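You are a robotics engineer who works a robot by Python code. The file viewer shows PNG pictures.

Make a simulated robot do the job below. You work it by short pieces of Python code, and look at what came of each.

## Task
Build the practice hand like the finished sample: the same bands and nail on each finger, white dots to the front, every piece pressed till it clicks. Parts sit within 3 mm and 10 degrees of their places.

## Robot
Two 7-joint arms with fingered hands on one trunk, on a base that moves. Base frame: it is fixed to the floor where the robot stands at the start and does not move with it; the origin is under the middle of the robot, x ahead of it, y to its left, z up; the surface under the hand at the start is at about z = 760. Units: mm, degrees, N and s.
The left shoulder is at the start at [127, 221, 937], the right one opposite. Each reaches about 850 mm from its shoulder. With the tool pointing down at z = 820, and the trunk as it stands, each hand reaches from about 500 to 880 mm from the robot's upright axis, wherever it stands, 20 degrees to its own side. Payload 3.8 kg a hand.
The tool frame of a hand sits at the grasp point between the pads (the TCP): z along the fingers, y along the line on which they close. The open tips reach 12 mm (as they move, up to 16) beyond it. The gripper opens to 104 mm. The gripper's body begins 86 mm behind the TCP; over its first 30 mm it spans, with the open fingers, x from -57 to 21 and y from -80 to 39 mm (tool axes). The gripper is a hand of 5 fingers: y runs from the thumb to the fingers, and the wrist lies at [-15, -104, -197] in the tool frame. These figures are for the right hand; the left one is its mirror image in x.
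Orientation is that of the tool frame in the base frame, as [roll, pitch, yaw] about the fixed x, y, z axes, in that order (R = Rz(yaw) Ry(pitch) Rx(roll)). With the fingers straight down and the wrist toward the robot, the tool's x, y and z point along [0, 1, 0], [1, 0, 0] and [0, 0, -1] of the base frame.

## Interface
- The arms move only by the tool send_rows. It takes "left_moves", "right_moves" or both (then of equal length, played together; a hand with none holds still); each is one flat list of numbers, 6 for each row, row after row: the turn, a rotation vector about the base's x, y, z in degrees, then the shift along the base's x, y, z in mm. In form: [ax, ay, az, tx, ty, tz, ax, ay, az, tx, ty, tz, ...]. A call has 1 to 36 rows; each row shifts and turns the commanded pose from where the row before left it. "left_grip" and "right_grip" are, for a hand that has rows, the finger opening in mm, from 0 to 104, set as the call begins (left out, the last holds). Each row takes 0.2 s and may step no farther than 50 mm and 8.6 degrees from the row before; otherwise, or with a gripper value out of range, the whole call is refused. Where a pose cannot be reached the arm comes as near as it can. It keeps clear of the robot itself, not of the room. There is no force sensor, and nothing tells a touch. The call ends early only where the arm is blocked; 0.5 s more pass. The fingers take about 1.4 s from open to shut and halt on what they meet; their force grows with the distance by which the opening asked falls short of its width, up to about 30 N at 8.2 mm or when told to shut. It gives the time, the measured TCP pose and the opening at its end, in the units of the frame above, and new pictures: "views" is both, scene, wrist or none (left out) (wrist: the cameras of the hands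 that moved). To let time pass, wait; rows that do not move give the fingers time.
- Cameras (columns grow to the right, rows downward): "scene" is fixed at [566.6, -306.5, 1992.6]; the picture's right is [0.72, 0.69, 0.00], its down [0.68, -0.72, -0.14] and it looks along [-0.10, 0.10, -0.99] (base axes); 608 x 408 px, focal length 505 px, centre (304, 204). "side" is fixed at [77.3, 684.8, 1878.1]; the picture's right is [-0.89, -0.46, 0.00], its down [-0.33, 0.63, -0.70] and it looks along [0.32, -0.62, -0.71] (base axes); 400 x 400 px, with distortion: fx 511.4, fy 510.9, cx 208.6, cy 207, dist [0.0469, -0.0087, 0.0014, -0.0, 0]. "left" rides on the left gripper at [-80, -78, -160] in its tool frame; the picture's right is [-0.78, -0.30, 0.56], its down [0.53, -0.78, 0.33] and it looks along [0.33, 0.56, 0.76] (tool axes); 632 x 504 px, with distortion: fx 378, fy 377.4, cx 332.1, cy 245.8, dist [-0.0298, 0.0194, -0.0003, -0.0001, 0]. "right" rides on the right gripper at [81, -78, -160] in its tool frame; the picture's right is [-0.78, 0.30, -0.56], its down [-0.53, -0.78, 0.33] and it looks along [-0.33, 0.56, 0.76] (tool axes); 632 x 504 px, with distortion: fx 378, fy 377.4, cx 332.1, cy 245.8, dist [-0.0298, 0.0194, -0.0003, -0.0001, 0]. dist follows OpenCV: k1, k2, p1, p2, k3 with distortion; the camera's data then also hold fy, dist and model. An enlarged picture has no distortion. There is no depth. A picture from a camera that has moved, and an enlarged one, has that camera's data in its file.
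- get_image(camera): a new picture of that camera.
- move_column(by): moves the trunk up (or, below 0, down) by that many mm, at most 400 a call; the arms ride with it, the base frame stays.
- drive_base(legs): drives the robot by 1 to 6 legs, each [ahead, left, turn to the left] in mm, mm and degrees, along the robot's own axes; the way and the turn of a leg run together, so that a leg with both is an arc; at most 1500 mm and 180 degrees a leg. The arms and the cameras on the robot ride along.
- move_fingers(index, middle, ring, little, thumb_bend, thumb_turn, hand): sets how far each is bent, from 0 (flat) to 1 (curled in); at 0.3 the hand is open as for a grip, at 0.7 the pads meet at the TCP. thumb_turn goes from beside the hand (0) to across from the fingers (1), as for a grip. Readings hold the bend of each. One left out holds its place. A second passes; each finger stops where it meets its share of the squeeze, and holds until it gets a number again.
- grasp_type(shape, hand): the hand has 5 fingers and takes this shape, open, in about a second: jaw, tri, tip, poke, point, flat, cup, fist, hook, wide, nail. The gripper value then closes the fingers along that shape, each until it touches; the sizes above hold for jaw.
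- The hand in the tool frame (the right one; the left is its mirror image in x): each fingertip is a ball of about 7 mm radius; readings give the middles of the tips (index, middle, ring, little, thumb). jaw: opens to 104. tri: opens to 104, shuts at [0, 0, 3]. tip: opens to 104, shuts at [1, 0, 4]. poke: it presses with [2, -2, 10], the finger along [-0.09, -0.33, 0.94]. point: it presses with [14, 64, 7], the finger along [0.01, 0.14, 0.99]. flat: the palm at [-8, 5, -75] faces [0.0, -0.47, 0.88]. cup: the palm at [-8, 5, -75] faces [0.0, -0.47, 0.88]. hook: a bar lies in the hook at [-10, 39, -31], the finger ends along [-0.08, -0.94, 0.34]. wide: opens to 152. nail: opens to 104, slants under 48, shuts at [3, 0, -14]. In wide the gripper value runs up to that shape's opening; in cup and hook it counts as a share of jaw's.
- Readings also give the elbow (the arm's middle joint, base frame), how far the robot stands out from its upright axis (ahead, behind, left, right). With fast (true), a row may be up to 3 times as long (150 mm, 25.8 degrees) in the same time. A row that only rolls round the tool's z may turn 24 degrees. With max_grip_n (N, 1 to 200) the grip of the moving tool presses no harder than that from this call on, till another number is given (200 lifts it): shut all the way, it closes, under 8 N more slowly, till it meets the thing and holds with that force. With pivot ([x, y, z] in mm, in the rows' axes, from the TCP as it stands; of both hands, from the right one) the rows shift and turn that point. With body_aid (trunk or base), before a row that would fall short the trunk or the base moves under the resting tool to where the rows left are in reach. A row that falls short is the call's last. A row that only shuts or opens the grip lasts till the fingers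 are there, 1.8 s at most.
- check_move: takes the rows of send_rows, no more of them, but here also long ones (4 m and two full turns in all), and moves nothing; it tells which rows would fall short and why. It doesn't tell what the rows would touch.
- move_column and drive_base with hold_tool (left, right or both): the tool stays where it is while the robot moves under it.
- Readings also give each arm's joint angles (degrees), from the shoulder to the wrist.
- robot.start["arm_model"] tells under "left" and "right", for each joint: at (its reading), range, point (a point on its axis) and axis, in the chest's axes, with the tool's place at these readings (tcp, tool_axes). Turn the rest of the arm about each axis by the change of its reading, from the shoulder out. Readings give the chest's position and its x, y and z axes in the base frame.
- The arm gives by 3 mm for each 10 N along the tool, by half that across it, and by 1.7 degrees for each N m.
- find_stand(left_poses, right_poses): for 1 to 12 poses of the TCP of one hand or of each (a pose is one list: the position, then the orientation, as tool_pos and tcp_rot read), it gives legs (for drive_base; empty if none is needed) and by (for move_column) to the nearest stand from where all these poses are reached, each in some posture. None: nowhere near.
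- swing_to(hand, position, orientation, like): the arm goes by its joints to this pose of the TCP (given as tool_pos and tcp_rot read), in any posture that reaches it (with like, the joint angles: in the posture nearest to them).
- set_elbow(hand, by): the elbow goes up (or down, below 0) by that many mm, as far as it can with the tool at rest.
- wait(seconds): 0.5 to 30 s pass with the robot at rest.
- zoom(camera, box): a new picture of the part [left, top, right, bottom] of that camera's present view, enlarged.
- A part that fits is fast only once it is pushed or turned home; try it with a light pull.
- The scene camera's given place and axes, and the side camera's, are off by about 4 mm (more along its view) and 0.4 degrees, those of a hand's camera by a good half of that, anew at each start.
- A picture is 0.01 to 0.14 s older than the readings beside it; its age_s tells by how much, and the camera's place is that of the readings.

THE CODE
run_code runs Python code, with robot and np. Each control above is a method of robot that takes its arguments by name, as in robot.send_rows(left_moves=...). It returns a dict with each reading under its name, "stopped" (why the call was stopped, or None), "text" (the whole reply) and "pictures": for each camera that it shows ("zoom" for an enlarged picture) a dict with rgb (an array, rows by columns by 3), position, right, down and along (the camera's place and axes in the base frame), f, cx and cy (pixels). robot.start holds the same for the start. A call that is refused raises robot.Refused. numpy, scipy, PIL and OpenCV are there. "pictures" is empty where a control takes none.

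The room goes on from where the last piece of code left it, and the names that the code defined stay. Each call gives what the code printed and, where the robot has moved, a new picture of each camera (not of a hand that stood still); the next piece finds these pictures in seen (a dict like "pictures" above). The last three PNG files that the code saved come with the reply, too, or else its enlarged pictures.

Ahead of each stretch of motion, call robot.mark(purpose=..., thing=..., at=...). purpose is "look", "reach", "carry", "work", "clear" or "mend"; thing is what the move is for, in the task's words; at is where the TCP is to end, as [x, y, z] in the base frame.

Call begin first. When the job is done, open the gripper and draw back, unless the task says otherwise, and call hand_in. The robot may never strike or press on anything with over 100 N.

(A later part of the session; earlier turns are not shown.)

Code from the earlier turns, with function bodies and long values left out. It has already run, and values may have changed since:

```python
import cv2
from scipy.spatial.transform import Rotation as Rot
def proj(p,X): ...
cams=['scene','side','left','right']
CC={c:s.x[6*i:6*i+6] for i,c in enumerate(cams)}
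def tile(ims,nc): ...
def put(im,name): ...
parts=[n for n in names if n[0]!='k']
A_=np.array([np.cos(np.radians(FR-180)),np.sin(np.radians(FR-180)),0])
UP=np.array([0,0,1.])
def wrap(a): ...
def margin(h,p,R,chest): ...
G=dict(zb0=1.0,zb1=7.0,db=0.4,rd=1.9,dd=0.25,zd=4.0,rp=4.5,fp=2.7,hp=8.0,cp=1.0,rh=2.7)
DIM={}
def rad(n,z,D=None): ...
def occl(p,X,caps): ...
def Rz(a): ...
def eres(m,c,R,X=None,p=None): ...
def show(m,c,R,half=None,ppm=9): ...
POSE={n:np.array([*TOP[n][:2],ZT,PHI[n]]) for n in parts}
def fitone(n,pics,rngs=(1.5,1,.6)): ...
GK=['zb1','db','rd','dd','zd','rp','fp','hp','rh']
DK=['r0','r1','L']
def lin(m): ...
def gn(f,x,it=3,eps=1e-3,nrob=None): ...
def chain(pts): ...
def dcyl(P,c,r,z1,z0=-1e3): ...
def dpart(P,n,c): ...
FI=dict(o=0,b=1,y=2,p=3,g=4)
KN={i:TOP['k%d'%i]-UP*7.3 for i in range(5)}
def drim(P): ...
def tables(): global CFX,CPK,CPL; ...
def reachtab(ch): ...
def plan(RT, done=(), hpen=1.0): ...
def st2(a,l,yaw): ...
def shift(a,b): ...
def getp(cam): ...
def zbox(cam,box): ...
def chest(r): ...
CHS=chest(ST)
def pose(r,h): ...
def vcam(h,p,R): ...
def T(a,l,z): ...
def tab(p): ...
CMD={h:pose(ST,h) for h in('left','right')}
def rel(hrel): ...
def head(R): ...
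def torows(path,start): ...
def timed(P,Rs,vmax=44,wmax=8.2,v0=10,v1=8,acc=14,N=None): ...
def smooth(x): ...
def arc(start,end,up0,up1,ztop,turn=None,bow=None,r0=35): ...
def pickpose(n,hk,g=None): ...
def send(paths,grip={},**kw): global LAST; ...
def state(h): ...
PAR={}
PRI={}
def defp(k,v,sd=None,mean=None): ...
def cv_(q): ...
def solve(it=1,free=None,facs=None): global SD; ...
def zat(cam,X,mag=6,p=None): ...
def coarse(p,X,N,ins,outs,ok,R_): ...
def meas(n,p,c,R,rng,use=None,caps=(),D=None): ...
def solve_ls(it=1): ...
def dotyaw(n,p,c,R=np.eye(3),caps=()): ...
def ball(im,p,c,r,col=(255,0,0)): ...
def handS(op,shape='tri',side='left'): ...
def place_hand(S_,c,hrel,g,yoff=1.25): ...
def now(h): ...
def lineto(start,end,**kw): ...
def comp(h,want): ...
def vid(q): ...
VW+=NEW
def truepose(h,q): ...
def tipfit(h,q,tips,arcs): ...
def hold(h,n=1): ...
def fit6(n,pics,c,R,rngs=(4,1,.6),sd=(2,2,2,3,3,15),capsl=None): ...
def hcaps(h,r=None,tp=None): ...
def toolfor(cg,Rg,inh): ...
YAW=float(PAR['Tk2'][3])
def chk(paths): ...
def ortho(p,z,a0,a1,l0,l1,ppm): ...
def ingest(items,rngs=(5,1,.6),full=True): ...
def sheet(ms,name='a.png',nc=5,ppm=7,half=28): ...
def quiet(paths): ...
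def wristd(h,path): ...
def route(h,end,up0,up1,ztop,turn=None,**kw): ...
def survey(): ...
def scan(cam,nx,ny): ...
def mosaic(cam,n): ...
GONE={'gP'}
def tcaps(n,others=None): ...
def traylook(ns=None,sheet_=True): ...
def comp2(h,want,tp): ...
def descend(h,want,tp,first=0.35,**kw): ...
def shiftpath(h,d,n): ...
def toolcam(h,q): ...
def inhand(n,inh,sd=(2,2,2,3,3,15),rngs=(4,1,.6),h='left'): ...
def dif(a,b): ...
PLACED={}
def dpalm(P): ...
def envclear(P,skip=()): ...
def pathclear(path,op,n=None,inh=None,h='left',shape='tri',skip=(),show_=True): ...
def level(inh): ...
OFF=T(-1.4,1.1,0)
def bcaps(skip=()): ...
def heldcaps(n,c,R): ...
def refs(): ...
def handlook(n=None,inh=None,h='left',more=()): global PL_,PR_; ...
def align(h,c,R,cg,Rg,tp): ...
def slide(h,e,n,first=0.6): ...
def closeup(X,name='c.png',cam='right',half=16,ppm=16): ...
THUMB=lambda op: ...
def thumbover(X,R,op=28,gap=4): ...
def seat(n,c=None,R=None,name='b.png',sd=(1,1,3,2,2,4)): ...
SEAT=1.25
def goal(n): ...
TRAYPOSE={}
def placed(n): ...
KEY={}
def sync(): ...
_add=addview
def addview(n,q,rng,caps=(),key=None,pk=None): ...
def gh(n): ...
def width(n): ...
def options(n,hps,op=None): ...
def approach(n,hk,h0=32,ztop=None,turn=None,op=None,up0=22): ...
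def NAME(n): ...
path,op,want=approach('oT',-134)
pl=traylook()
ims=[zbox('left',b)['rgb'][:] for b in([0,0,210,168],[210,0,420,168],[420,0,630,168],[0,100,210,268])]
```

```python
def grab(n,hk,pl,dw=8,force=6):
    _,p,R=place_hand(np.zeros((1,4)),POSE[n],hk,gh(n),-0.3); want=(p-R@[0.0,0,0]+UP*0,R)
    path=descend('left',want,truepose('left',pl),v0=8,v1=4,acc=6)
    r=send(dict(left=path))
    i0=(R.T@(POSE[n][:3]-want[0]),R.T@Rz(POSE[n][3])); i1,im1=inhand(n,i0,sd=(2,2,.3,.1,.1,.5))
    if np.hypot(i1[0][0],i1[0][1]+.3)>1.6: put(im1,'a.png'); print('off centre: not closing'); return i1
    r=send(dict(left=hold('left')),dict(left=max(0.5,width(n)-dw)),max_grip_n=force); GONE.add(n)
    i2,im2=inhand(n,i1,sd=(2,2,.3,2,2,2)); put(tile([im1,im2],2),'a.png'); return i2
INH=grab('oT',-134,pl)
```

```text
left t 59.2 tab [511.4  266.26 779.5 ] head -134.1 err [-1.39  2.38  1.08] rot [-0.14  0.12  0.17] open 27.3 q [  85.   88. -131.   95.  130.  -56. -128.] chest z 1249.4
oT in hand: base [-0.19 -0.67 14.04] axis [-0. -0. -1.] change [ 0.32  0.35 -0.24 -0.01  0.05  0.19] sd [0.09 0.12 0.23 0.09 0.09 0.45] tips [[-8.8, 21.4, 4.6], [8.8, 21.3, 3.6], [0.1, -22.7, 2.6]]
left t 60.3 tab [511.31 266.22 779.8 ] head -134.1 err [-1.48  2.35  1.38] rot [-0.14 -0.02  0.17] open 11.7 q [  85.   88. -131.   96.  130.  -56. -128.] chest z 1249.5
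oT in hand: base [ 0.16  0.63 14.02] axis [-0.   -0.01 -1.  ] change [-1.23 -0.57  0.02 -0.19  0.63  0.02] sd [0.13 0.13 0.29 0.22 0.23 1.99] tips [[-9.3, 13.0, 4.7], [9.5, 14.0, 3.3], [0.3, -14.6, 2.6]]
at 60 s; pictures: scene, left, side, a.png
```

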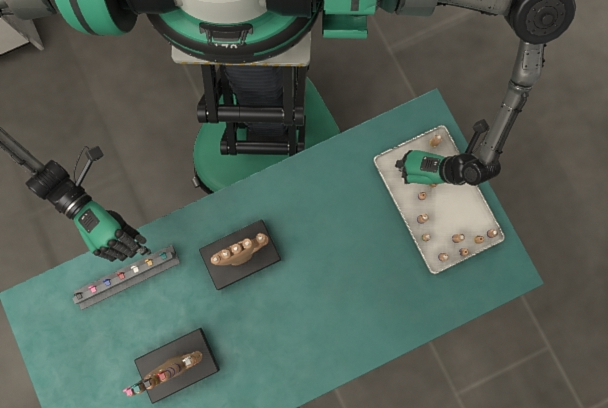

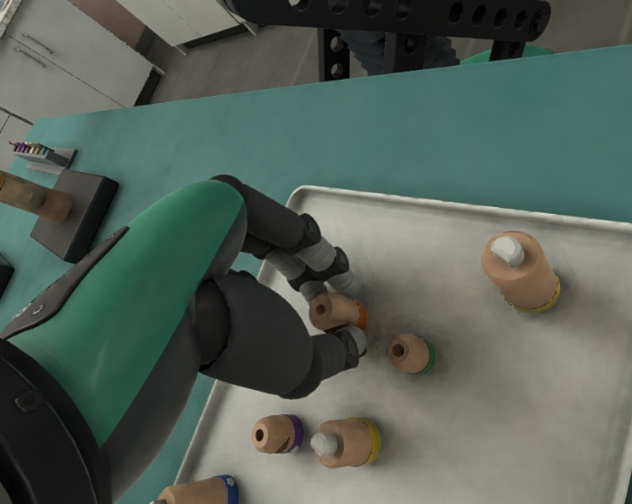

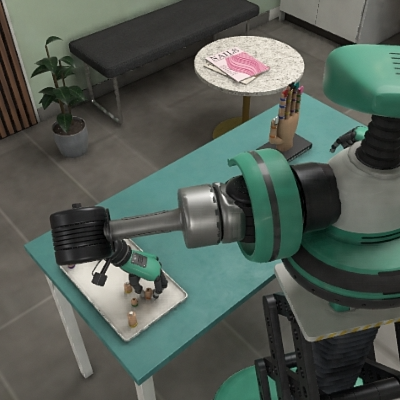

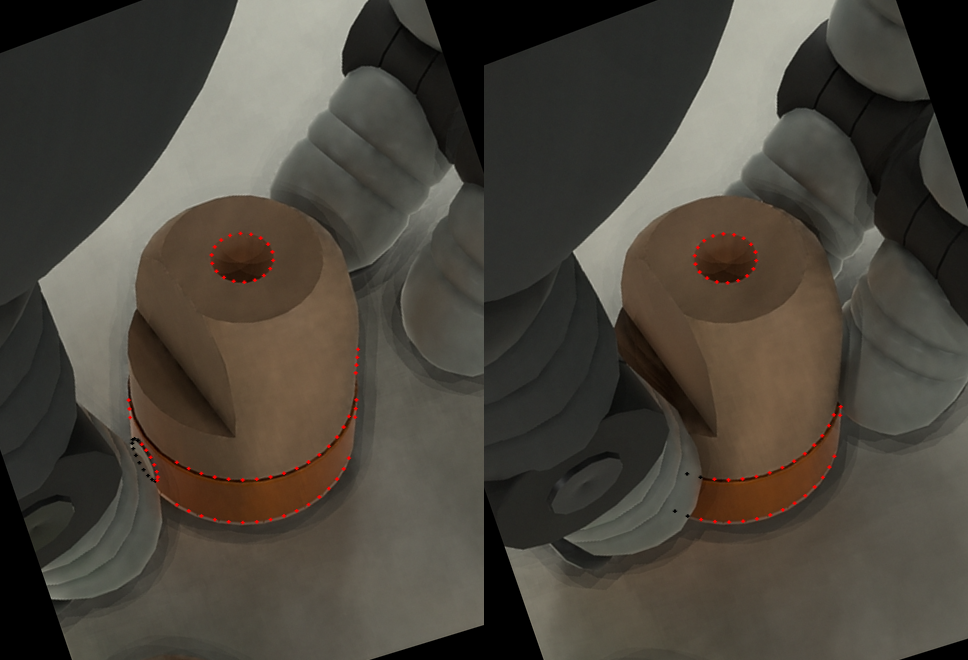

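```python
OFF=T(-1.8,.8,.6)
def carry(n,inh,turn=None,ztop=None,up0=45,up1=12,hov=12.5,lift=6,force_turn=None):
    g=goal(n); hv=toolfor(g+UP*hov,Rz(YAW),level(inh)); hv=(hv[0]-OFF,hv[1])
    robot.mark(purpose='carry',thing=NAME(n),at=[float(x) for x in hv[0]-UP*hov])
    t=wrap(head(hv[1])-head(CMD['left'][1]))
    if turn is not None: t=t+360*round((turn-t)/360)
    s=CMD['left']; CMD['left']=(s[0]+UP*lift,s[1])
    try: 
        path=timed(*arc(CMD['left'],hv,up0,up1,ztop or hv[0][2]+up1,turn=t)); cl=None
        for b in(0,30,60,90,120,150):
            path=timed(*arc(CMD['left'],hv,up0,up1,ztop or hv[0][2]+up1,turn=t,bow=b*A_),v0=8,vmax=42,acc=10); d=wristd('left',path)
            if d.min()<min(295,d[0]-2,d[-1]-2): continue
            full=[CMD['left']]+path; a=CMD['left']; CMD['left']=s; tx=quiet(dict(left=full)); CMD['left']=a
            if tx.startswith('every row'): cl=pathclear(path,width(n),n,inh); print('bow',b,'rows',len(path),'turn',round(t)); break
            print(b,tx.split('\n')[0])
    finally: CMD['left']=s
    assert cl is not None and cl>2.4,cl
    if lift:
        send(dict(left=shiftpath('left',UP*lift,2))); i2,im=inhand(n,inh,sd=(1,1,2,2,2,1)); put(im,'c.png')
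        assert abs(i2[0][2]-inh[0][2])<1.5 and np.linalg.norm(i2[0]-inh[0])<2, 'slipped'
    send(dict(left=path))
    return handlook(n,inh)
c,R,tp=carry('oT',INH,turn=144)
```

```text
hand clearance 11.4 to palm at row 22 of 23; piece 5.8 to oP at row 22
bow 90 rows 23 turn 144
left t 61.2 tab [510.5 264.1 784.3] head -134.1 err [-2.28  0.23 -0.12] rot [-0.14 -0.02  0.17] open 12.0 q [  86.   89. -130.   96.  128.  -57. -126.] chest z 1249.4
oT in hand: base [ 0.66  0.68 15.47] axis [-0.03 -0.1  -0.99] change [ 0.06 -0.5  -1.44 -2.43  4.9   0.01] sd [0.4  0.51 1.16 0.52 0.75 1.  ] tips [[-9.4, 12.2, 3.3], [8.6, 13.2, 3.9], [0.3, -14.6, 2.6]]
left t 66.3 tab [ 514.66 -140.98  921.5 ] head 9.9 err [-0.4   0.21  0.58] rot [-0.05 -0.31 -0.03] open 10.7 q [  78.   25.  -98.  112.   42. -104.  124.] chest z 1249.6
Vright[ 109.5 -421.7 1031.4] [ 0.52  0.66 -0.09 -0.03  0.01 -0.01]
Vleft[ 339.7 -377.5 1082.1] [ 0.41  0.73  0.16  0.02  0.04 -0.  ]
oT off goal (a,l,z) [ 0.5   0.33 10.97] turn about a,l,z [  3.05  -7.03 -18.18] sd [0.08 0.05 0.08 0.17 0.19 2.35] vs in-hand [  0.18  -0.59  -2.29  -1.91   6.48 -18.15]
at 66 s; pictures: scene, left, side, c.png, b.png, a.png
```

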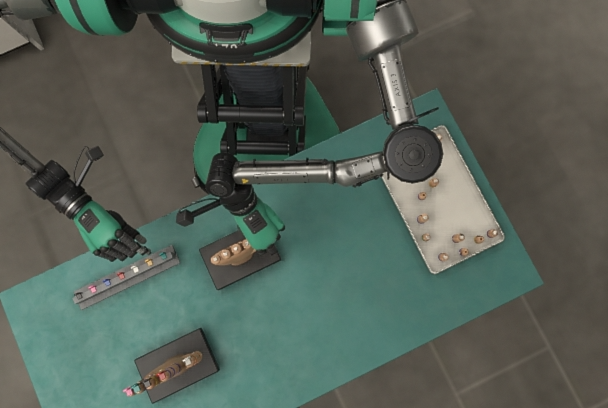

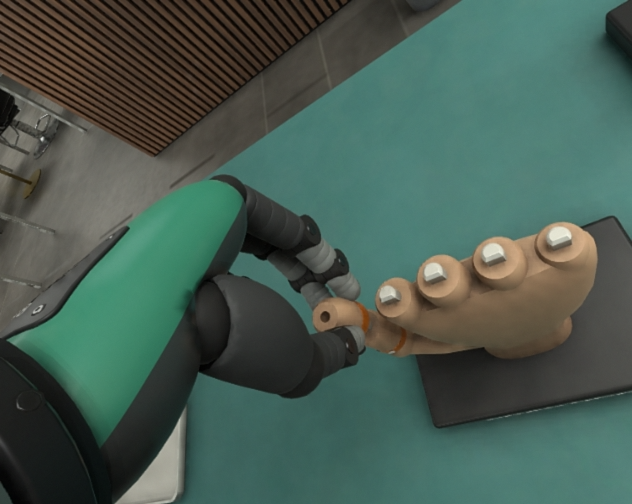

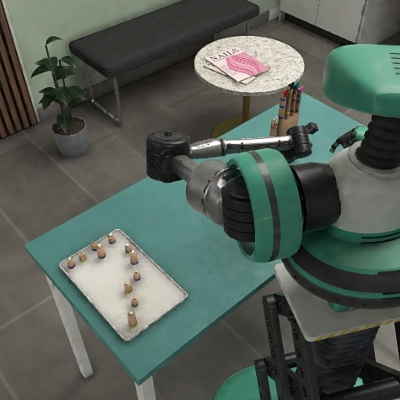

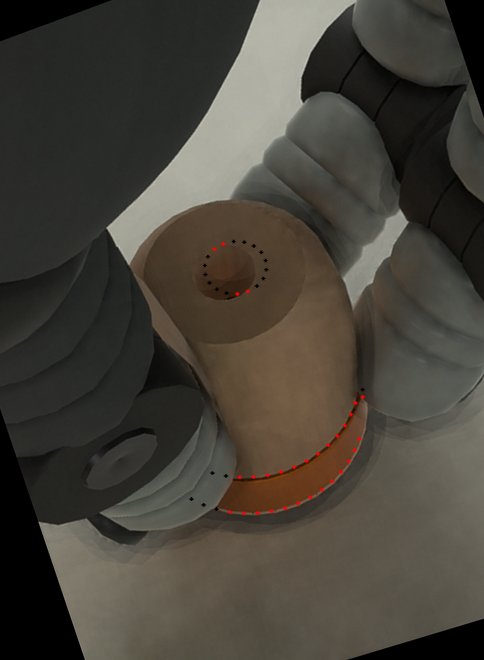

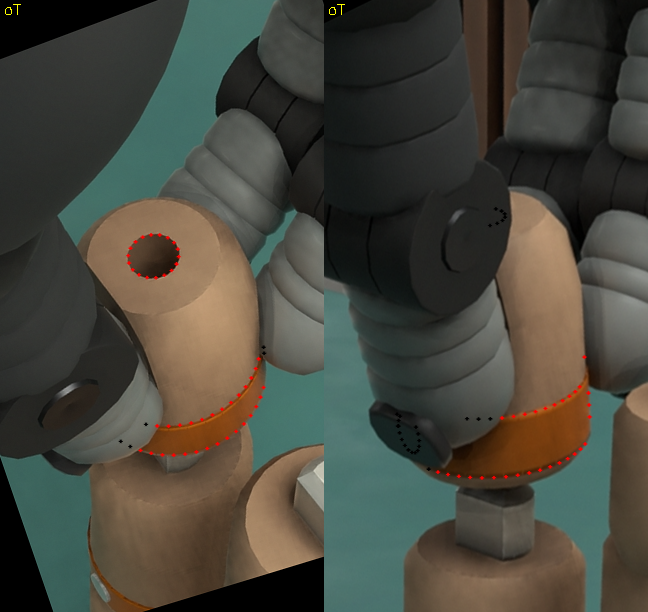

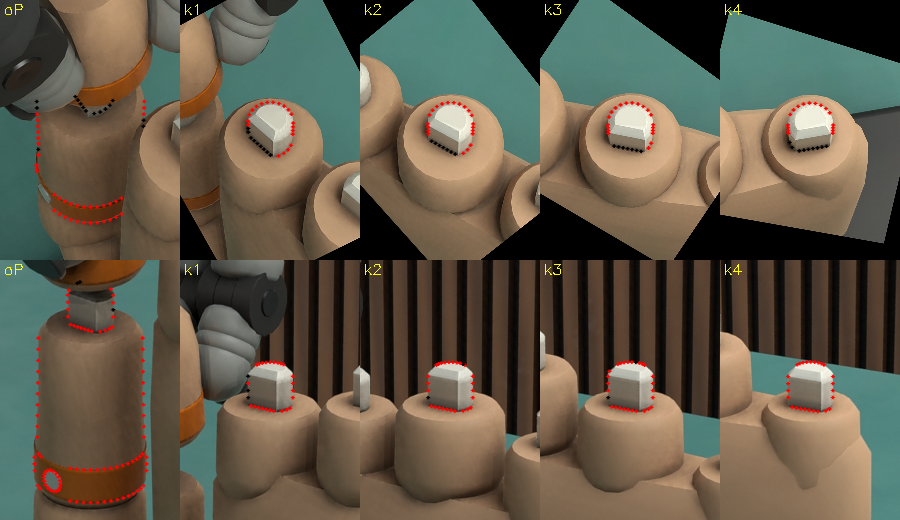

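```python
def setyaw(R,yaw):
    z=R@UP; x=Rz(yaw)@[1,0,0]; x=x-z*(x@z); x/=np.linalg.norm(x); return np.c_[x,np.cross(z,x),z]
def planview(p,c,R,z,half=13,ppm=22):
    g=(np.arange(2*half*ppm)-half*ppm)/ppm; yy,xx=np.meshgrid(g,g)   # front (+x) is down, +y to the right
    X=np.stack([xx,yy,0*xx+z],-1)@R.T+c; uv=proj(p,X.reshape(-1,3)).reshape(*xx.shape,2).astype(np.float32)
    im=cv2.remap(p['rgb'],uv[...,0],uv[...,1],cv2.INTER_CUBIC).astype(float); im=np.clip((im-40)*1.5,0,255).astype(np.uint8)
    for k in range(-half,half+1):
        v=int((k+half)*ppm); cv2.line(im,(0,v),(6 if k%5 else 14,v),(255,255,0)); cv2.line(im,(v,0),(v,6 if k%5 else 14),(255,255,0))
    return im
R1=setyaw(R,YAW); ql=zat('left',c+UP*16,p=PL_)
ims=[planview(cv_(ql),c,R1,DIM['oT']['L'])]
for n_,q,cp in VW:
    if n_=='oT' and q['cam']=='left' and q['position'][2]<1000: ims.append(planview(cv_(q),PAR['ToT'][:3],Rz(PAR['ToT'][3]),DIM['oT']['L']))
put(tile(ims[:4],2),'a.png')
```

```text
at 66 s; pictures: a.png
```

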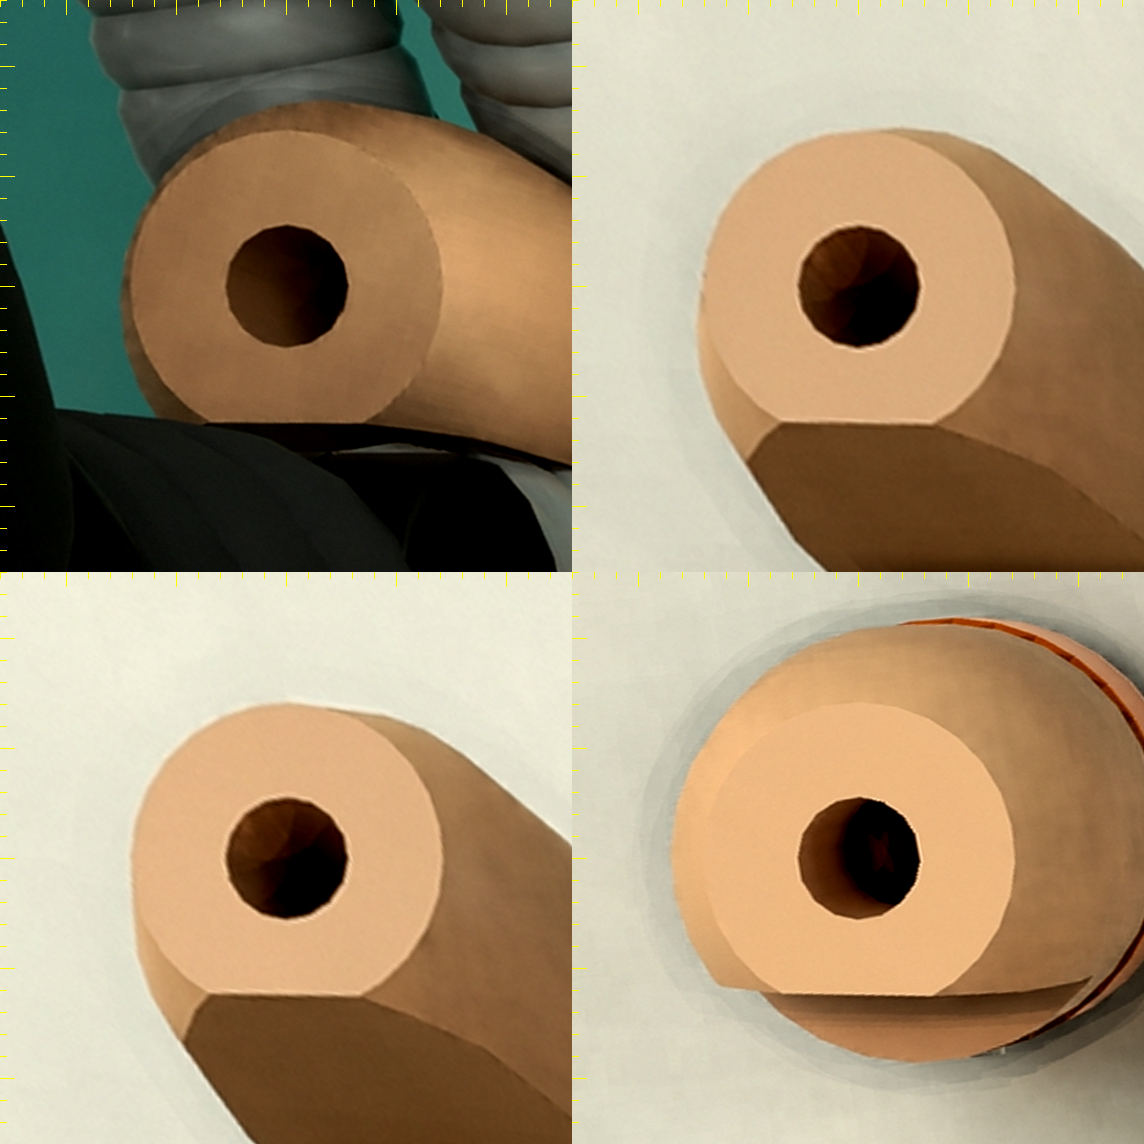

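```python
def handlook(n=None,inh=None,h='left',more=(),sdyaw=8):
    global PL_,PR_,HQ
    PL_=getp('left'); PR_=getp('right'); tp=now(h); hc=hcaps('left',tp=now('left'))+hcaps('right',tp=now('right')); it=[]
    if n in parts: c,R=tp[0]+tp[1]@inh[0],tp[1]@inh[1]; hc2=hc+heldcaps(n,c,R)
    else: hc2=hc
    for cam,p in(('left',PL_),('right',PR_)):
        for k in refs()+list(more): it.append((k,zat(cam,POSE[k][:3]+UP*(DIM[k]['L']*.5+3),p=p,mag=5.5),hc2+bcaps((k,'k%d'%FI[k[0]]) if k[0]!='k' else (k,))))
    ms=ingest(it,rngs=(4,1,.6)); ims=[show(m,POSE[m['n']][:3],Rz(POSE[m['n']][3]),26,5) for m in ms]; put(tile(ims,5),'a.png')
    if n in parts:
        tp=truepose(h,PL_); c,R=tp[0]+tp[1]@inh[0],tp[1]@inh[1]
        HQ=qs=[zat(cam,c+UP*(DIM[n]['L']*.5),p=p,mag=5) for cam,p in(('left',PL_),('right',PR_))]
        c,R,x,s,m2=fit6(n,[cv_(q) for q in qs if q is not None],c,R,(3,1,.6),(2,2,2,4,4,sdyaw),hcaps('left',tp=tp)+bcaps())
        g=goal(n); w=np.degrees(Rot.from_matrix(R@Rz(YAW).T).as_rotvec())
        print(n,'off goal (a,l,z)',tab(c-g),'turn about a,l,z',tab(w),'sd',s,'vs in-hand',x,'| true-cmd',tab(tp[0]-CMD[h][0]))
        pv=planview(cv_(qs[0]),c,R,DIM[n]['L']+(0 if n[1]=='T' else 8),11,22)
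        put(np.concatenate([tile([show(m,c,R,30,9) for m in m2],2),np.pad(pv,((0,540-484),(0,0),(0,0)))],1),'b.png')
        return c,R,tp
def rel_(c,R,tp): return tp[1].T@(c-tp[0]),tp[1].T@R
R=R1; INH=rel_(c,R,tp)
e=align('left',c,R,goal('oT')+UP*9,Rz(YAW),tp); path=slide('left',e,3,1.0); pathclear(path,width('oT'),skip=('oT','oP')); assert chk(dict(left=path))
r=send(dict(left=path))
c,R,tp=handlook('oT',INH,sdyaw=.3)
```

```text
hand clearance 11.0 to palm at row 2 of 3; 
left t 67.5 tab [ 515.43 -141.33  918.2 ] head 9.7 err [-1.23 -0.35 -0.7 ] rot [-0.19 -0.14 -0.29] open 10.7 q [ 76.  28. -94. 111.  47. -99. 120.] chest z 1249.6
Vleft[ 362.4 -380.4 1088.8] [-0.06  0.58 -0.36  0.02  0.05 -0.04]
Vright[ 109.3 -421.9 1031.2] [ 0.54  0.63 -0.06 -0.03  0.   -0.01]
oT off goal (a,l,z) [-0.67 -0.11  8.9 ] turn about a,l,z [ 0.2   0.09 -0.24] sd [0.07 0.05 0.05 0.16 0.18 0.28] vs in-hand [ 0.1  -0.01  0.08 -0.15 -0.06 -0.03] | true-cmd [-1.67  0.52  1.22]
at 67 s; pictures: scene, left, side, a.png, b.png
```

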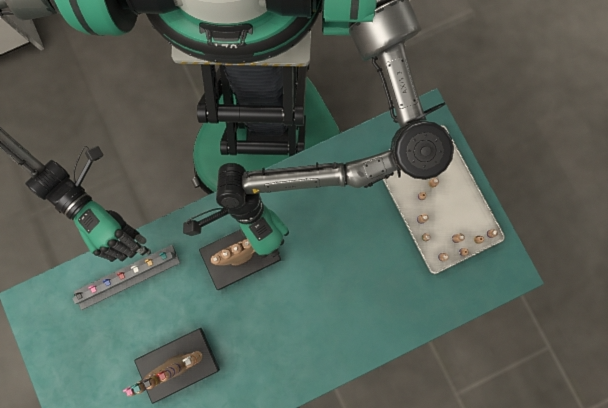

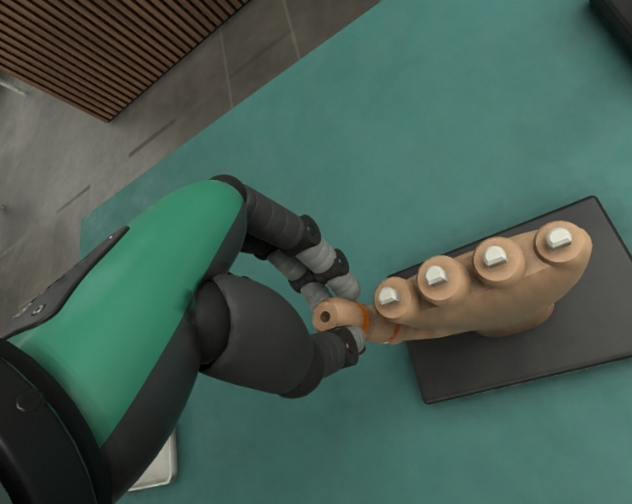

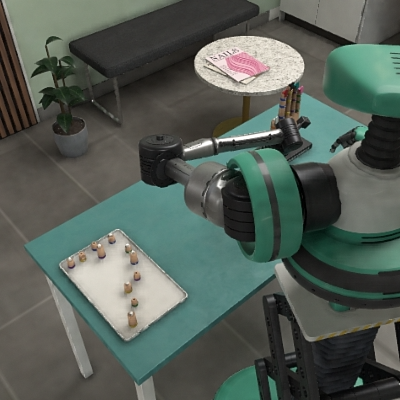

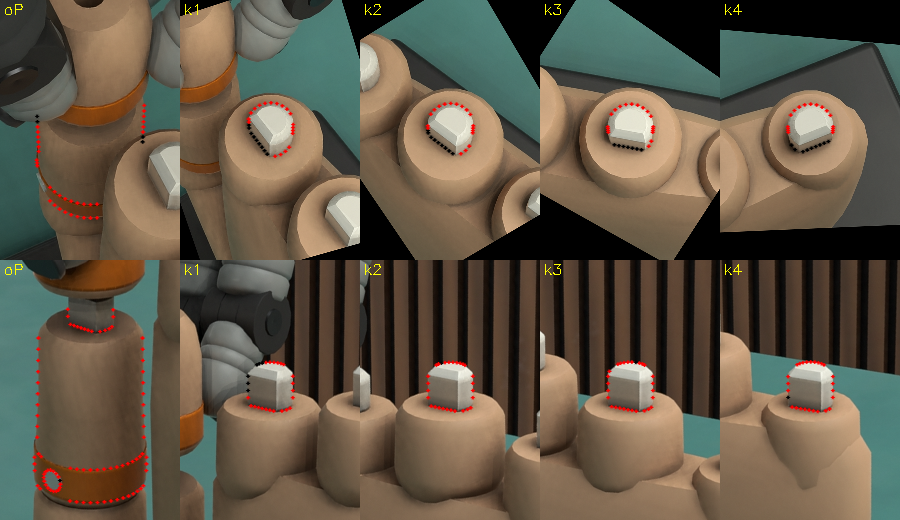

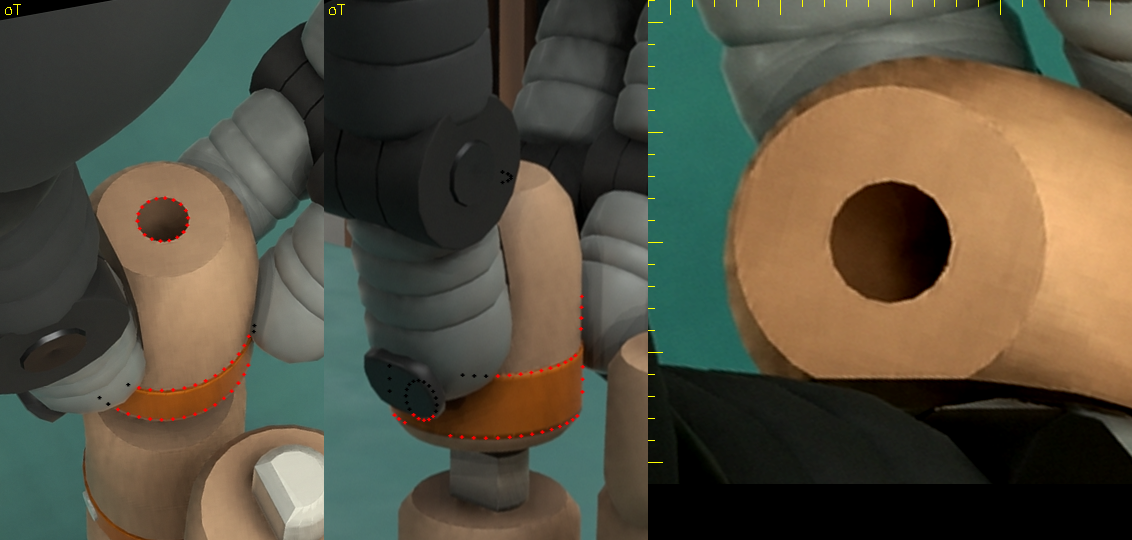

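```python
INH=rel_(c,R,tp); robot.mark(purpose='work',thing='orange tip piece (press till it clicks)',at=[float(x) for x in tp[0]-UP*9])
s=CMD['left']; r=send(dict(left=slide('left',(s[0]+T(.67,.3,-9),s[1]),4,.3)))
c,R,tp=handlook('oT',INH,sdyaw=.3); print(r['left_fingertips']); v=closeup(goal('oT')+UP*3)
```

```text
left t 68.5 tab [ 516.43 -139.46  913.7 ] head 9.7 err [-0.9   1.22  3.8 ] rot [-0.27 -0.26 -0.29] open 11.5 q [ 76.  28. -94. 110.  46. -98. 120.] chest z 1249.5
Vright[ 107.9 -422.5 1030.7] [-0.31 -0.77 -0.42 -0.03 -0.02 -0.13]
Vleft[ 362.9 -379.8 1084.3] [-0.11 -0.31 -0.3  -0.08  0.13 -0.09]
oT off goal (a,l,z) [0.52 0.7  5.33] turn about a,l,z [ 3.29 -0.89 -0.25] sd [0.08 0.05 0.07 0.16 0.2  0.3 ] vs in-hand [ 0.12 -0.61  0.82 -3.17  0.9  -0.06] | true-cmd [-1.11  0.47  5.82]
[[-8.5, 11.9, 3.8], [7.8, 12.4, 3.4], [25.0, -5.0, -65.0], [37.1, -5.7, -69.8], [-0.7, -14.5, 1.9]]
at 69 s; pictures: scene, left, side, a.png, b.png, c.png
```

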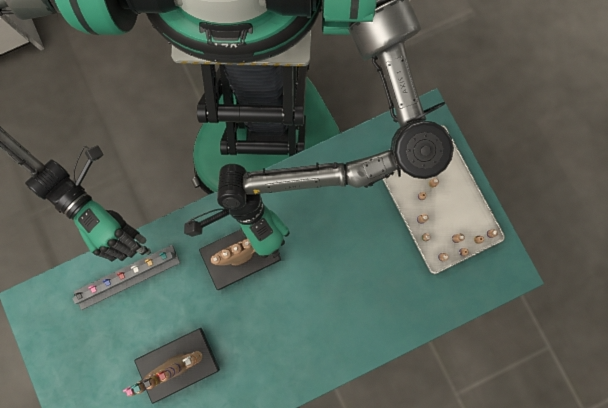

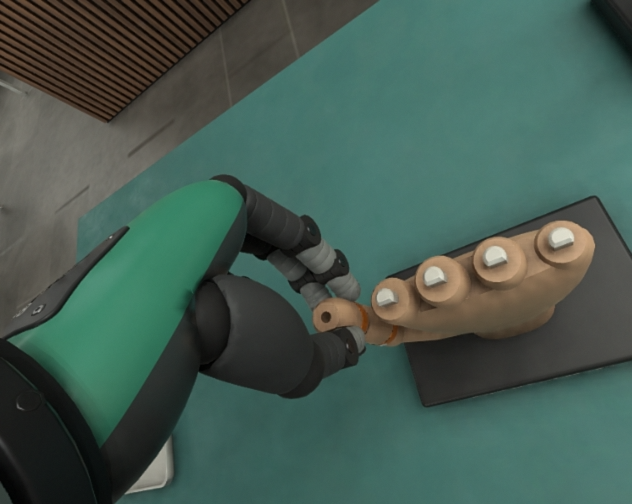

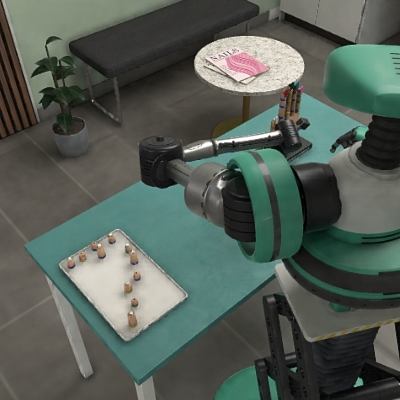

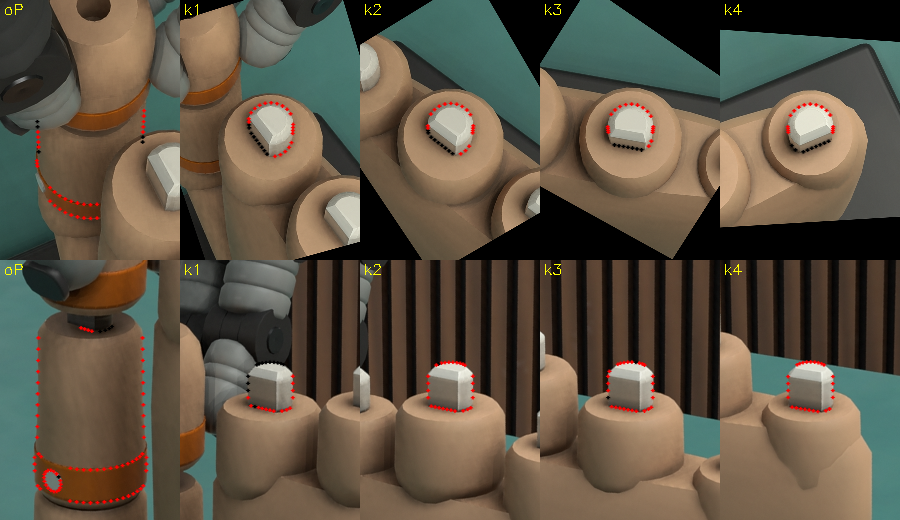

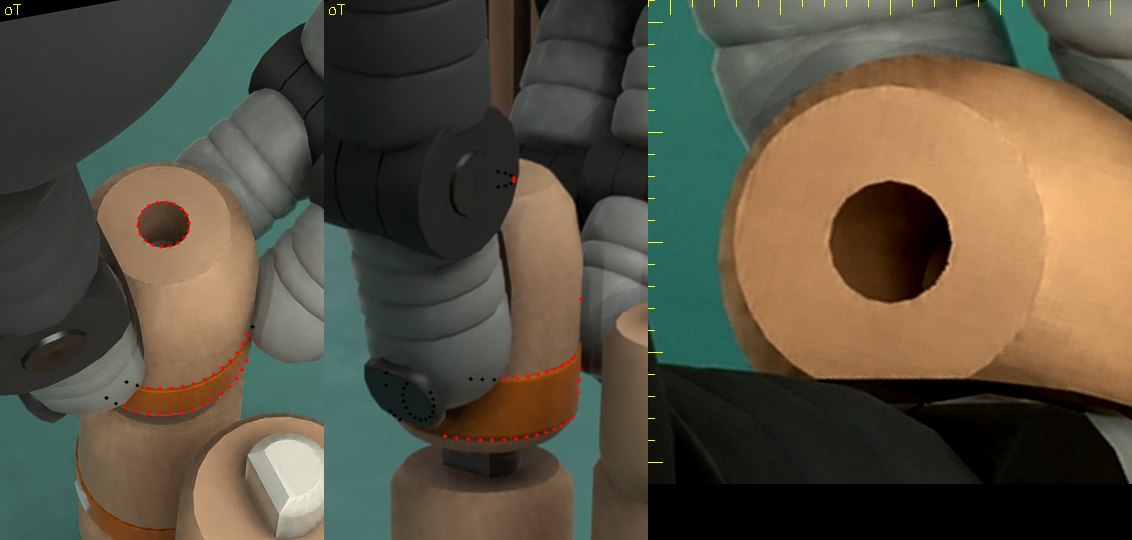

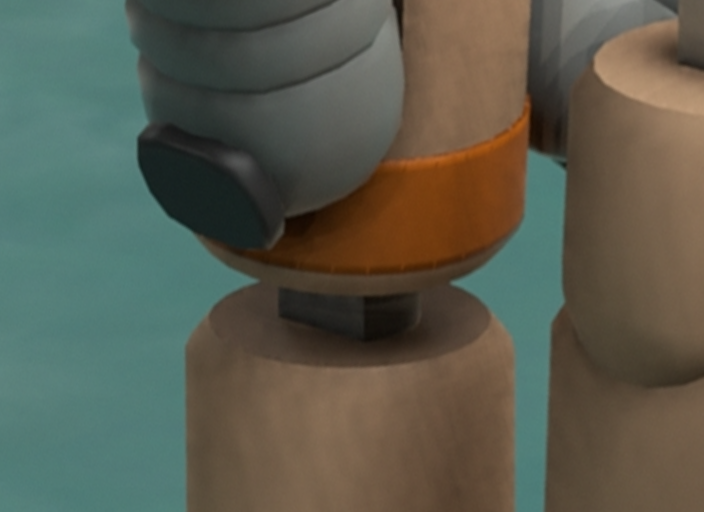

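```python
INH=rel_(c,R,tp)
r=send(dict(left=shiftpath('left',T(0,.4,-5),3)),dict(left=5),max_grip_n=12)
c,R,tp=handlook('oT',INH,sdyaw=.3); print(r['left_fingertips']); v=closeup(goal('oT')+UP*3)
```

```text
left t 69.6 tab [ 516.05 -140.99  910.  ] head 9.7 err [-1.28 -0.71  5.1 ] rot [-0.37 -0.27 -0.29] open 10.8 q [ 76.  28. -95. 110.  46. -98. 121.] chest z 1251.0
Vleft[ 362.7 -380.3 1080.7] [-0.09  0.64  0.44  0.03 -0.04  0.03]
Vright[ 107.9 -422.5 1030.6] [-0.35 -0.4  -0.15  0.01 -0.03 -0.04]
oT off goal (a,l,z) [0.26 0.31 0.93] turn about a,l,z [ 0.23 -0.79 -0.3 ] sd [0.08 0.05 0.07 0.17 0.21 0.3 ] vs in-hand [-0.26  0.42  0.08  3.02 -0.13 -0.06] | true-cmd [-1.58  0.08  6.36]
[[-9.0, 11.3, 2.6], [8.8, 12.1, 3.2], [25.0, -5.0, -65.0], [37.1, -5.7, -69.8], [0.0, -12.7, 3.3]]
at 70 s; pictures: scene, left, side, a.png, b.png, c.png
```

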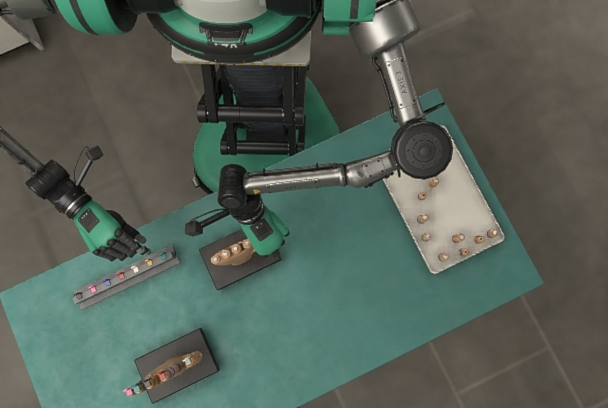

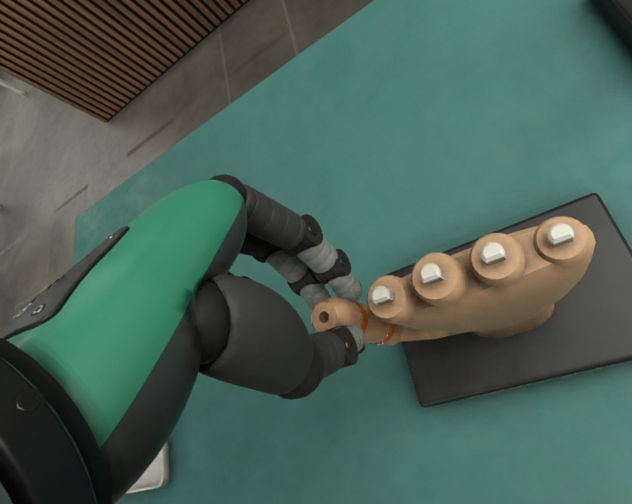

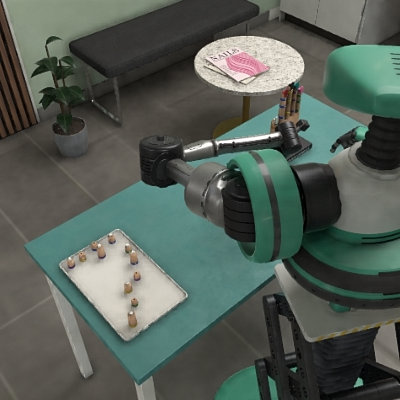

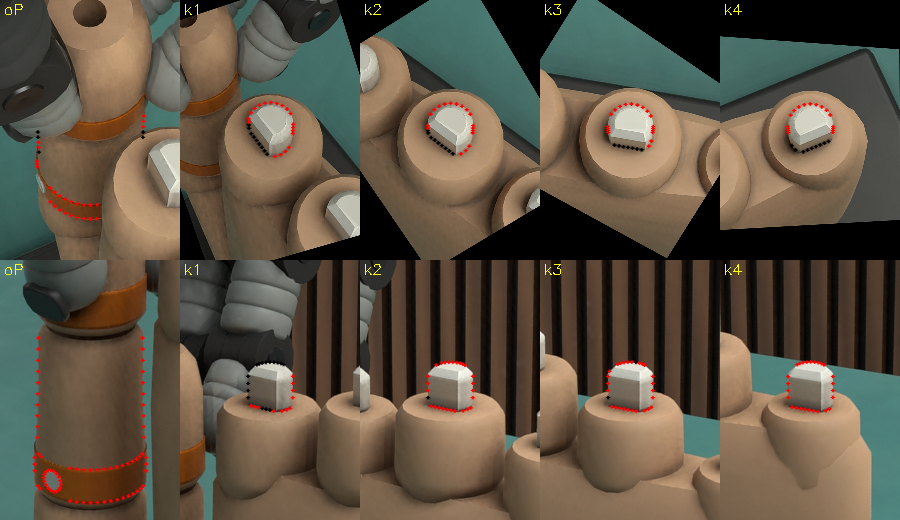

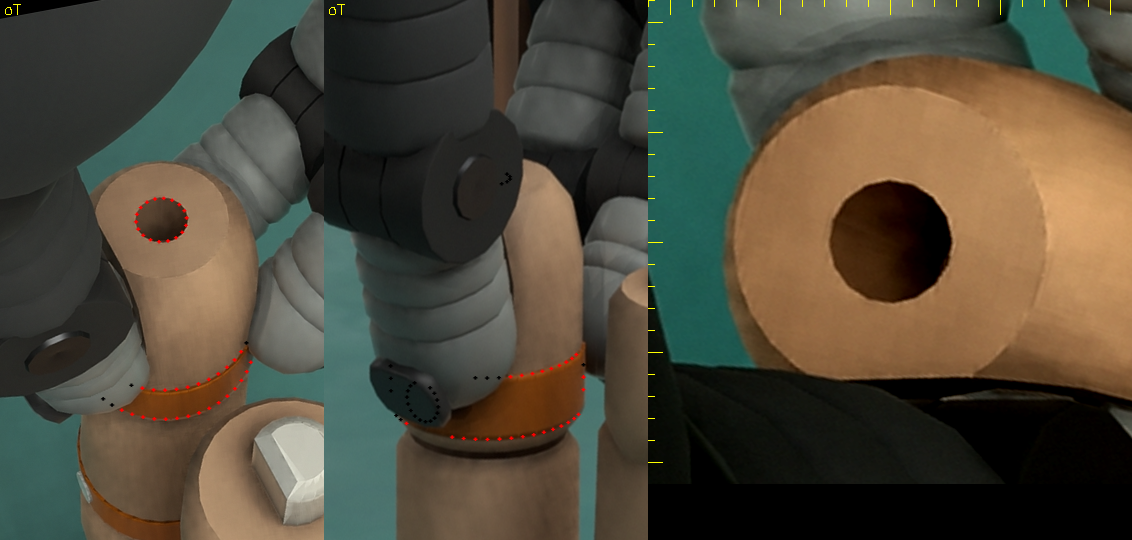

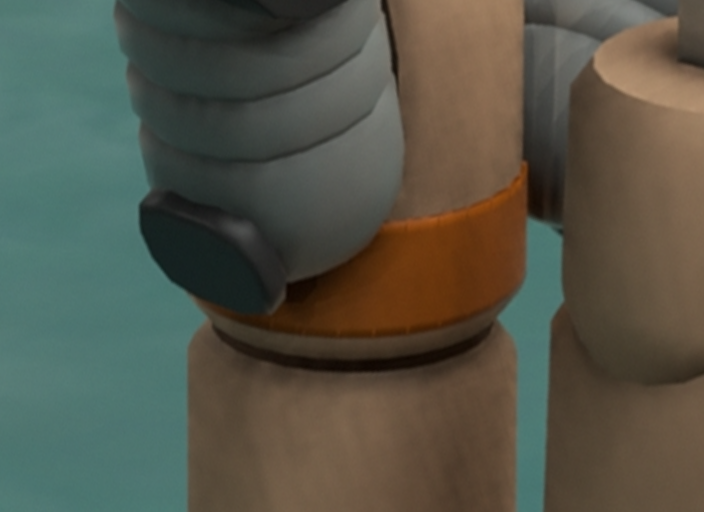

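```python
INH=rel_(c,R,tp)
r=send(dict(left=shiftpath('left',T(0,0,-4),2)))
c,R,tp=handlook('oT',INH,sdyaw=.3); print(r['left_fingertips']); v=closeup(goal('oT')+UP*3,None); v2=closeup(goal('oP')+UP*3,None); put(tile([v['rgb'],v2['rgb']],2),'c.png')
```

```text
left t 70.1 tab [ 516.55 -140.05  908.9 ] head 9.8 err [-0.78  0.23  8.  ] rot [-0.24 -0.45 -0.19] open 10.7 q [ 76.  28. -95. 110.  46. -97. 121.] chest z 1249.2
Vleft[ 363.4 -381.  1078.3] [-0.4   1.15 -0.47  0.05 -0.06  0.03]
Vright[ 107.6 -422.  1031.1] [-0.34 -0.19  0.06  0.02 -0.05 -0.01]
oT off goal (a,l,z) [ 0.1  -0.12 -0.06] turn about a,l,z [ 0.87 -0.11 -0.34] sd [0.13 0.07 0.09 0.2  0.31 0.3 ] vs in-hand [ 0.43 -0.09  0.63 -0.7  -0.73 -0.02] | true-cmd [-1.25 -0.45  8.68]
[[-8.7, 10.4, 3.6], [8.8, 12.1, 3.2], [25.0, -5.0, -65.0], [37.1, -5.7, -69.8], [0.0, -12.7, 3.3]]
at 70 s; pictures: scene, side, a.png, b.png, c.png
```

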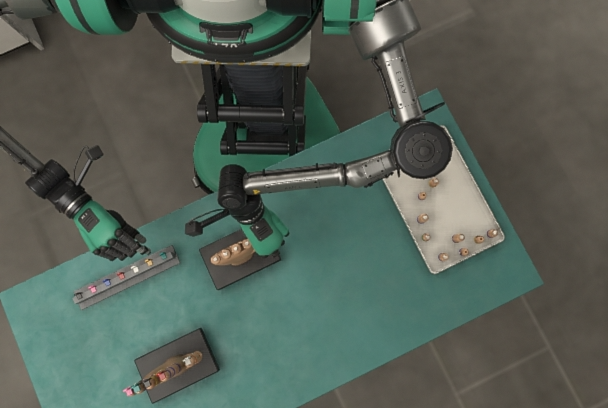

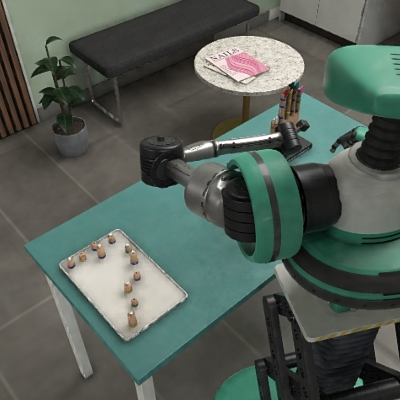

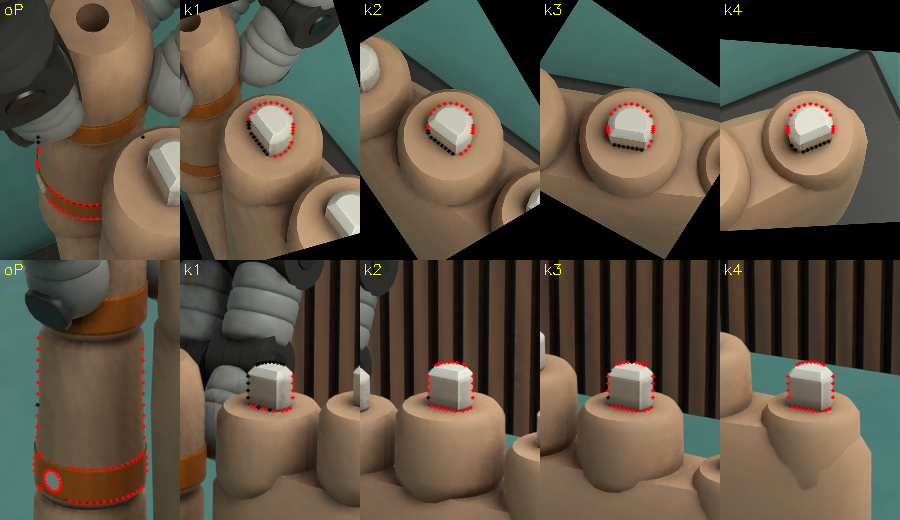

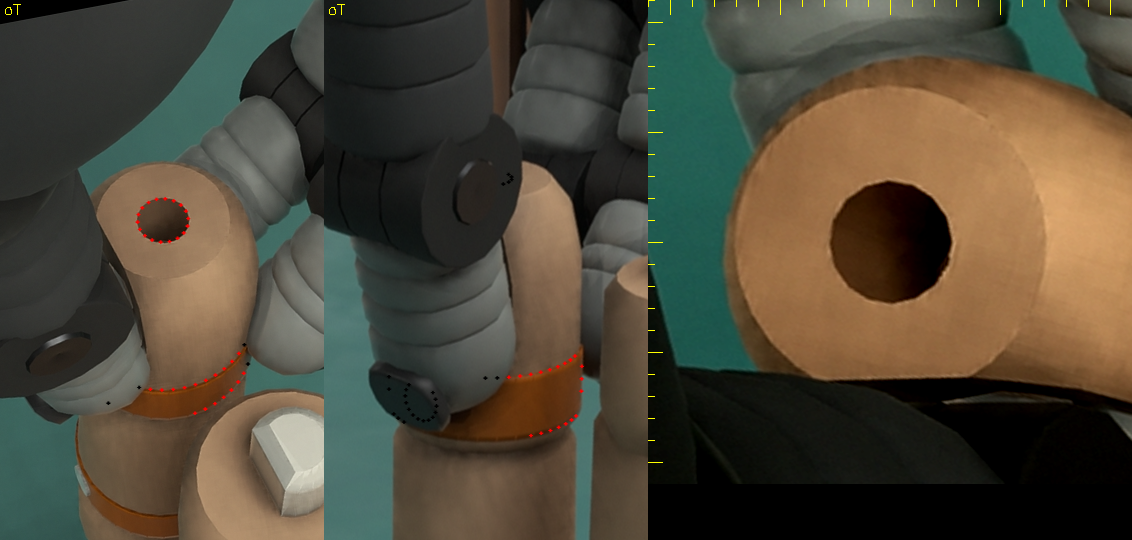

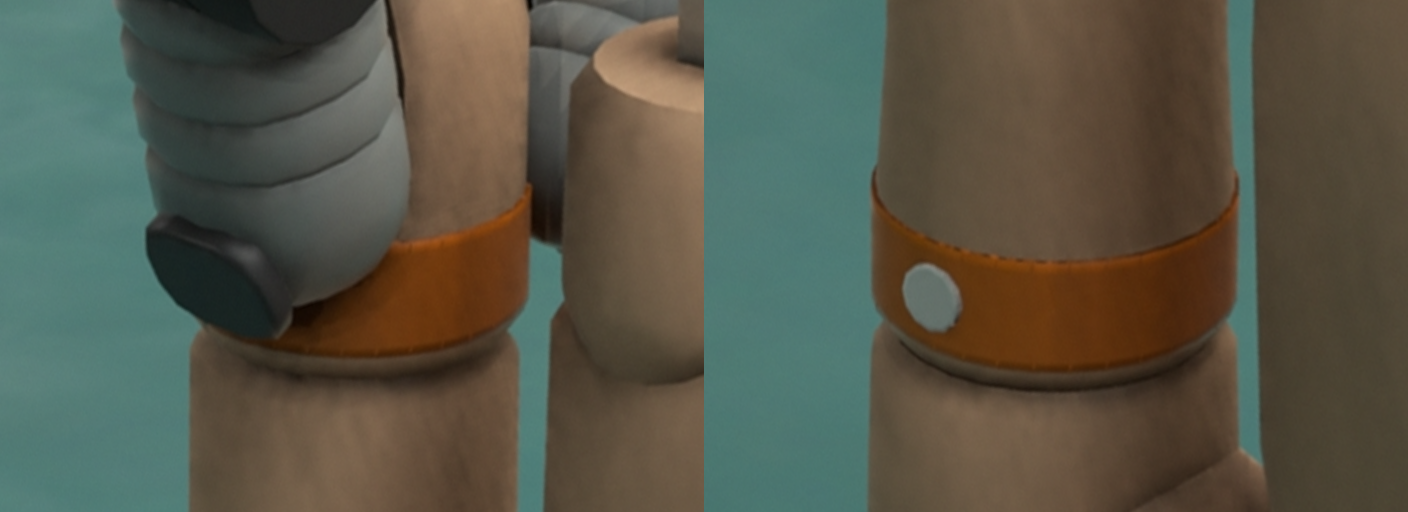

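```python
INH=rel_(c,R,tp)
r=send(dict(left=shiftpath('left',T(0,0,10.5),3)),dict(left=9),max_grip_n=8)
c,R,tp=handlook('oT',INH,sdyaw=.3); print(r['left_fingertips']); v=closeup(goal('oT')+UP*3,None); v2=closeup(goal('oP')+UP*3,None); put(tile([v['rgb'],v2['rgb']],2),'c.png')
```

```text
left t 71.2 tab [ 515.39 -139.53  910.7 ] head 9.9 err [-1.94  0.75 -0.7 ] rot [-0.07 -0.22 -0.09] open 10.5 q [ 76.  28. -95. 110.  46. -98. 121.] chest z 1249.1
Vright[ 109.5 -422.9 1031. ] [-0.03  0.24 -0.01  0.01  0.01  0.02]
Vleft[ 362.3 -380.7 1080.4] [-0.27 -0.1   0.42 -0.02 -0.08  0.03]
oT off goal (a,l,z) [ 0.1   0.11 -0.17] turn about a,l,z [ 0.07 -0.17 -0.34] sd [0.08 0.05 0.06 0.17 0.19 0.28] vs in-hand [-0.27  0.37 -1.94  1.07  0.25  0.05] | true-cmd [-1.45 -0.01  0.05]
[[-8.5, 10.1, 3.3], [8.7, 12.5, 3.6], [25.0, -5.0, -65.0], [37.1, -5.7, -69.8], [0.0, -12.7, 3.3]]
at 71 s; pictures: scene, side, a.png, b.png, c.png
```

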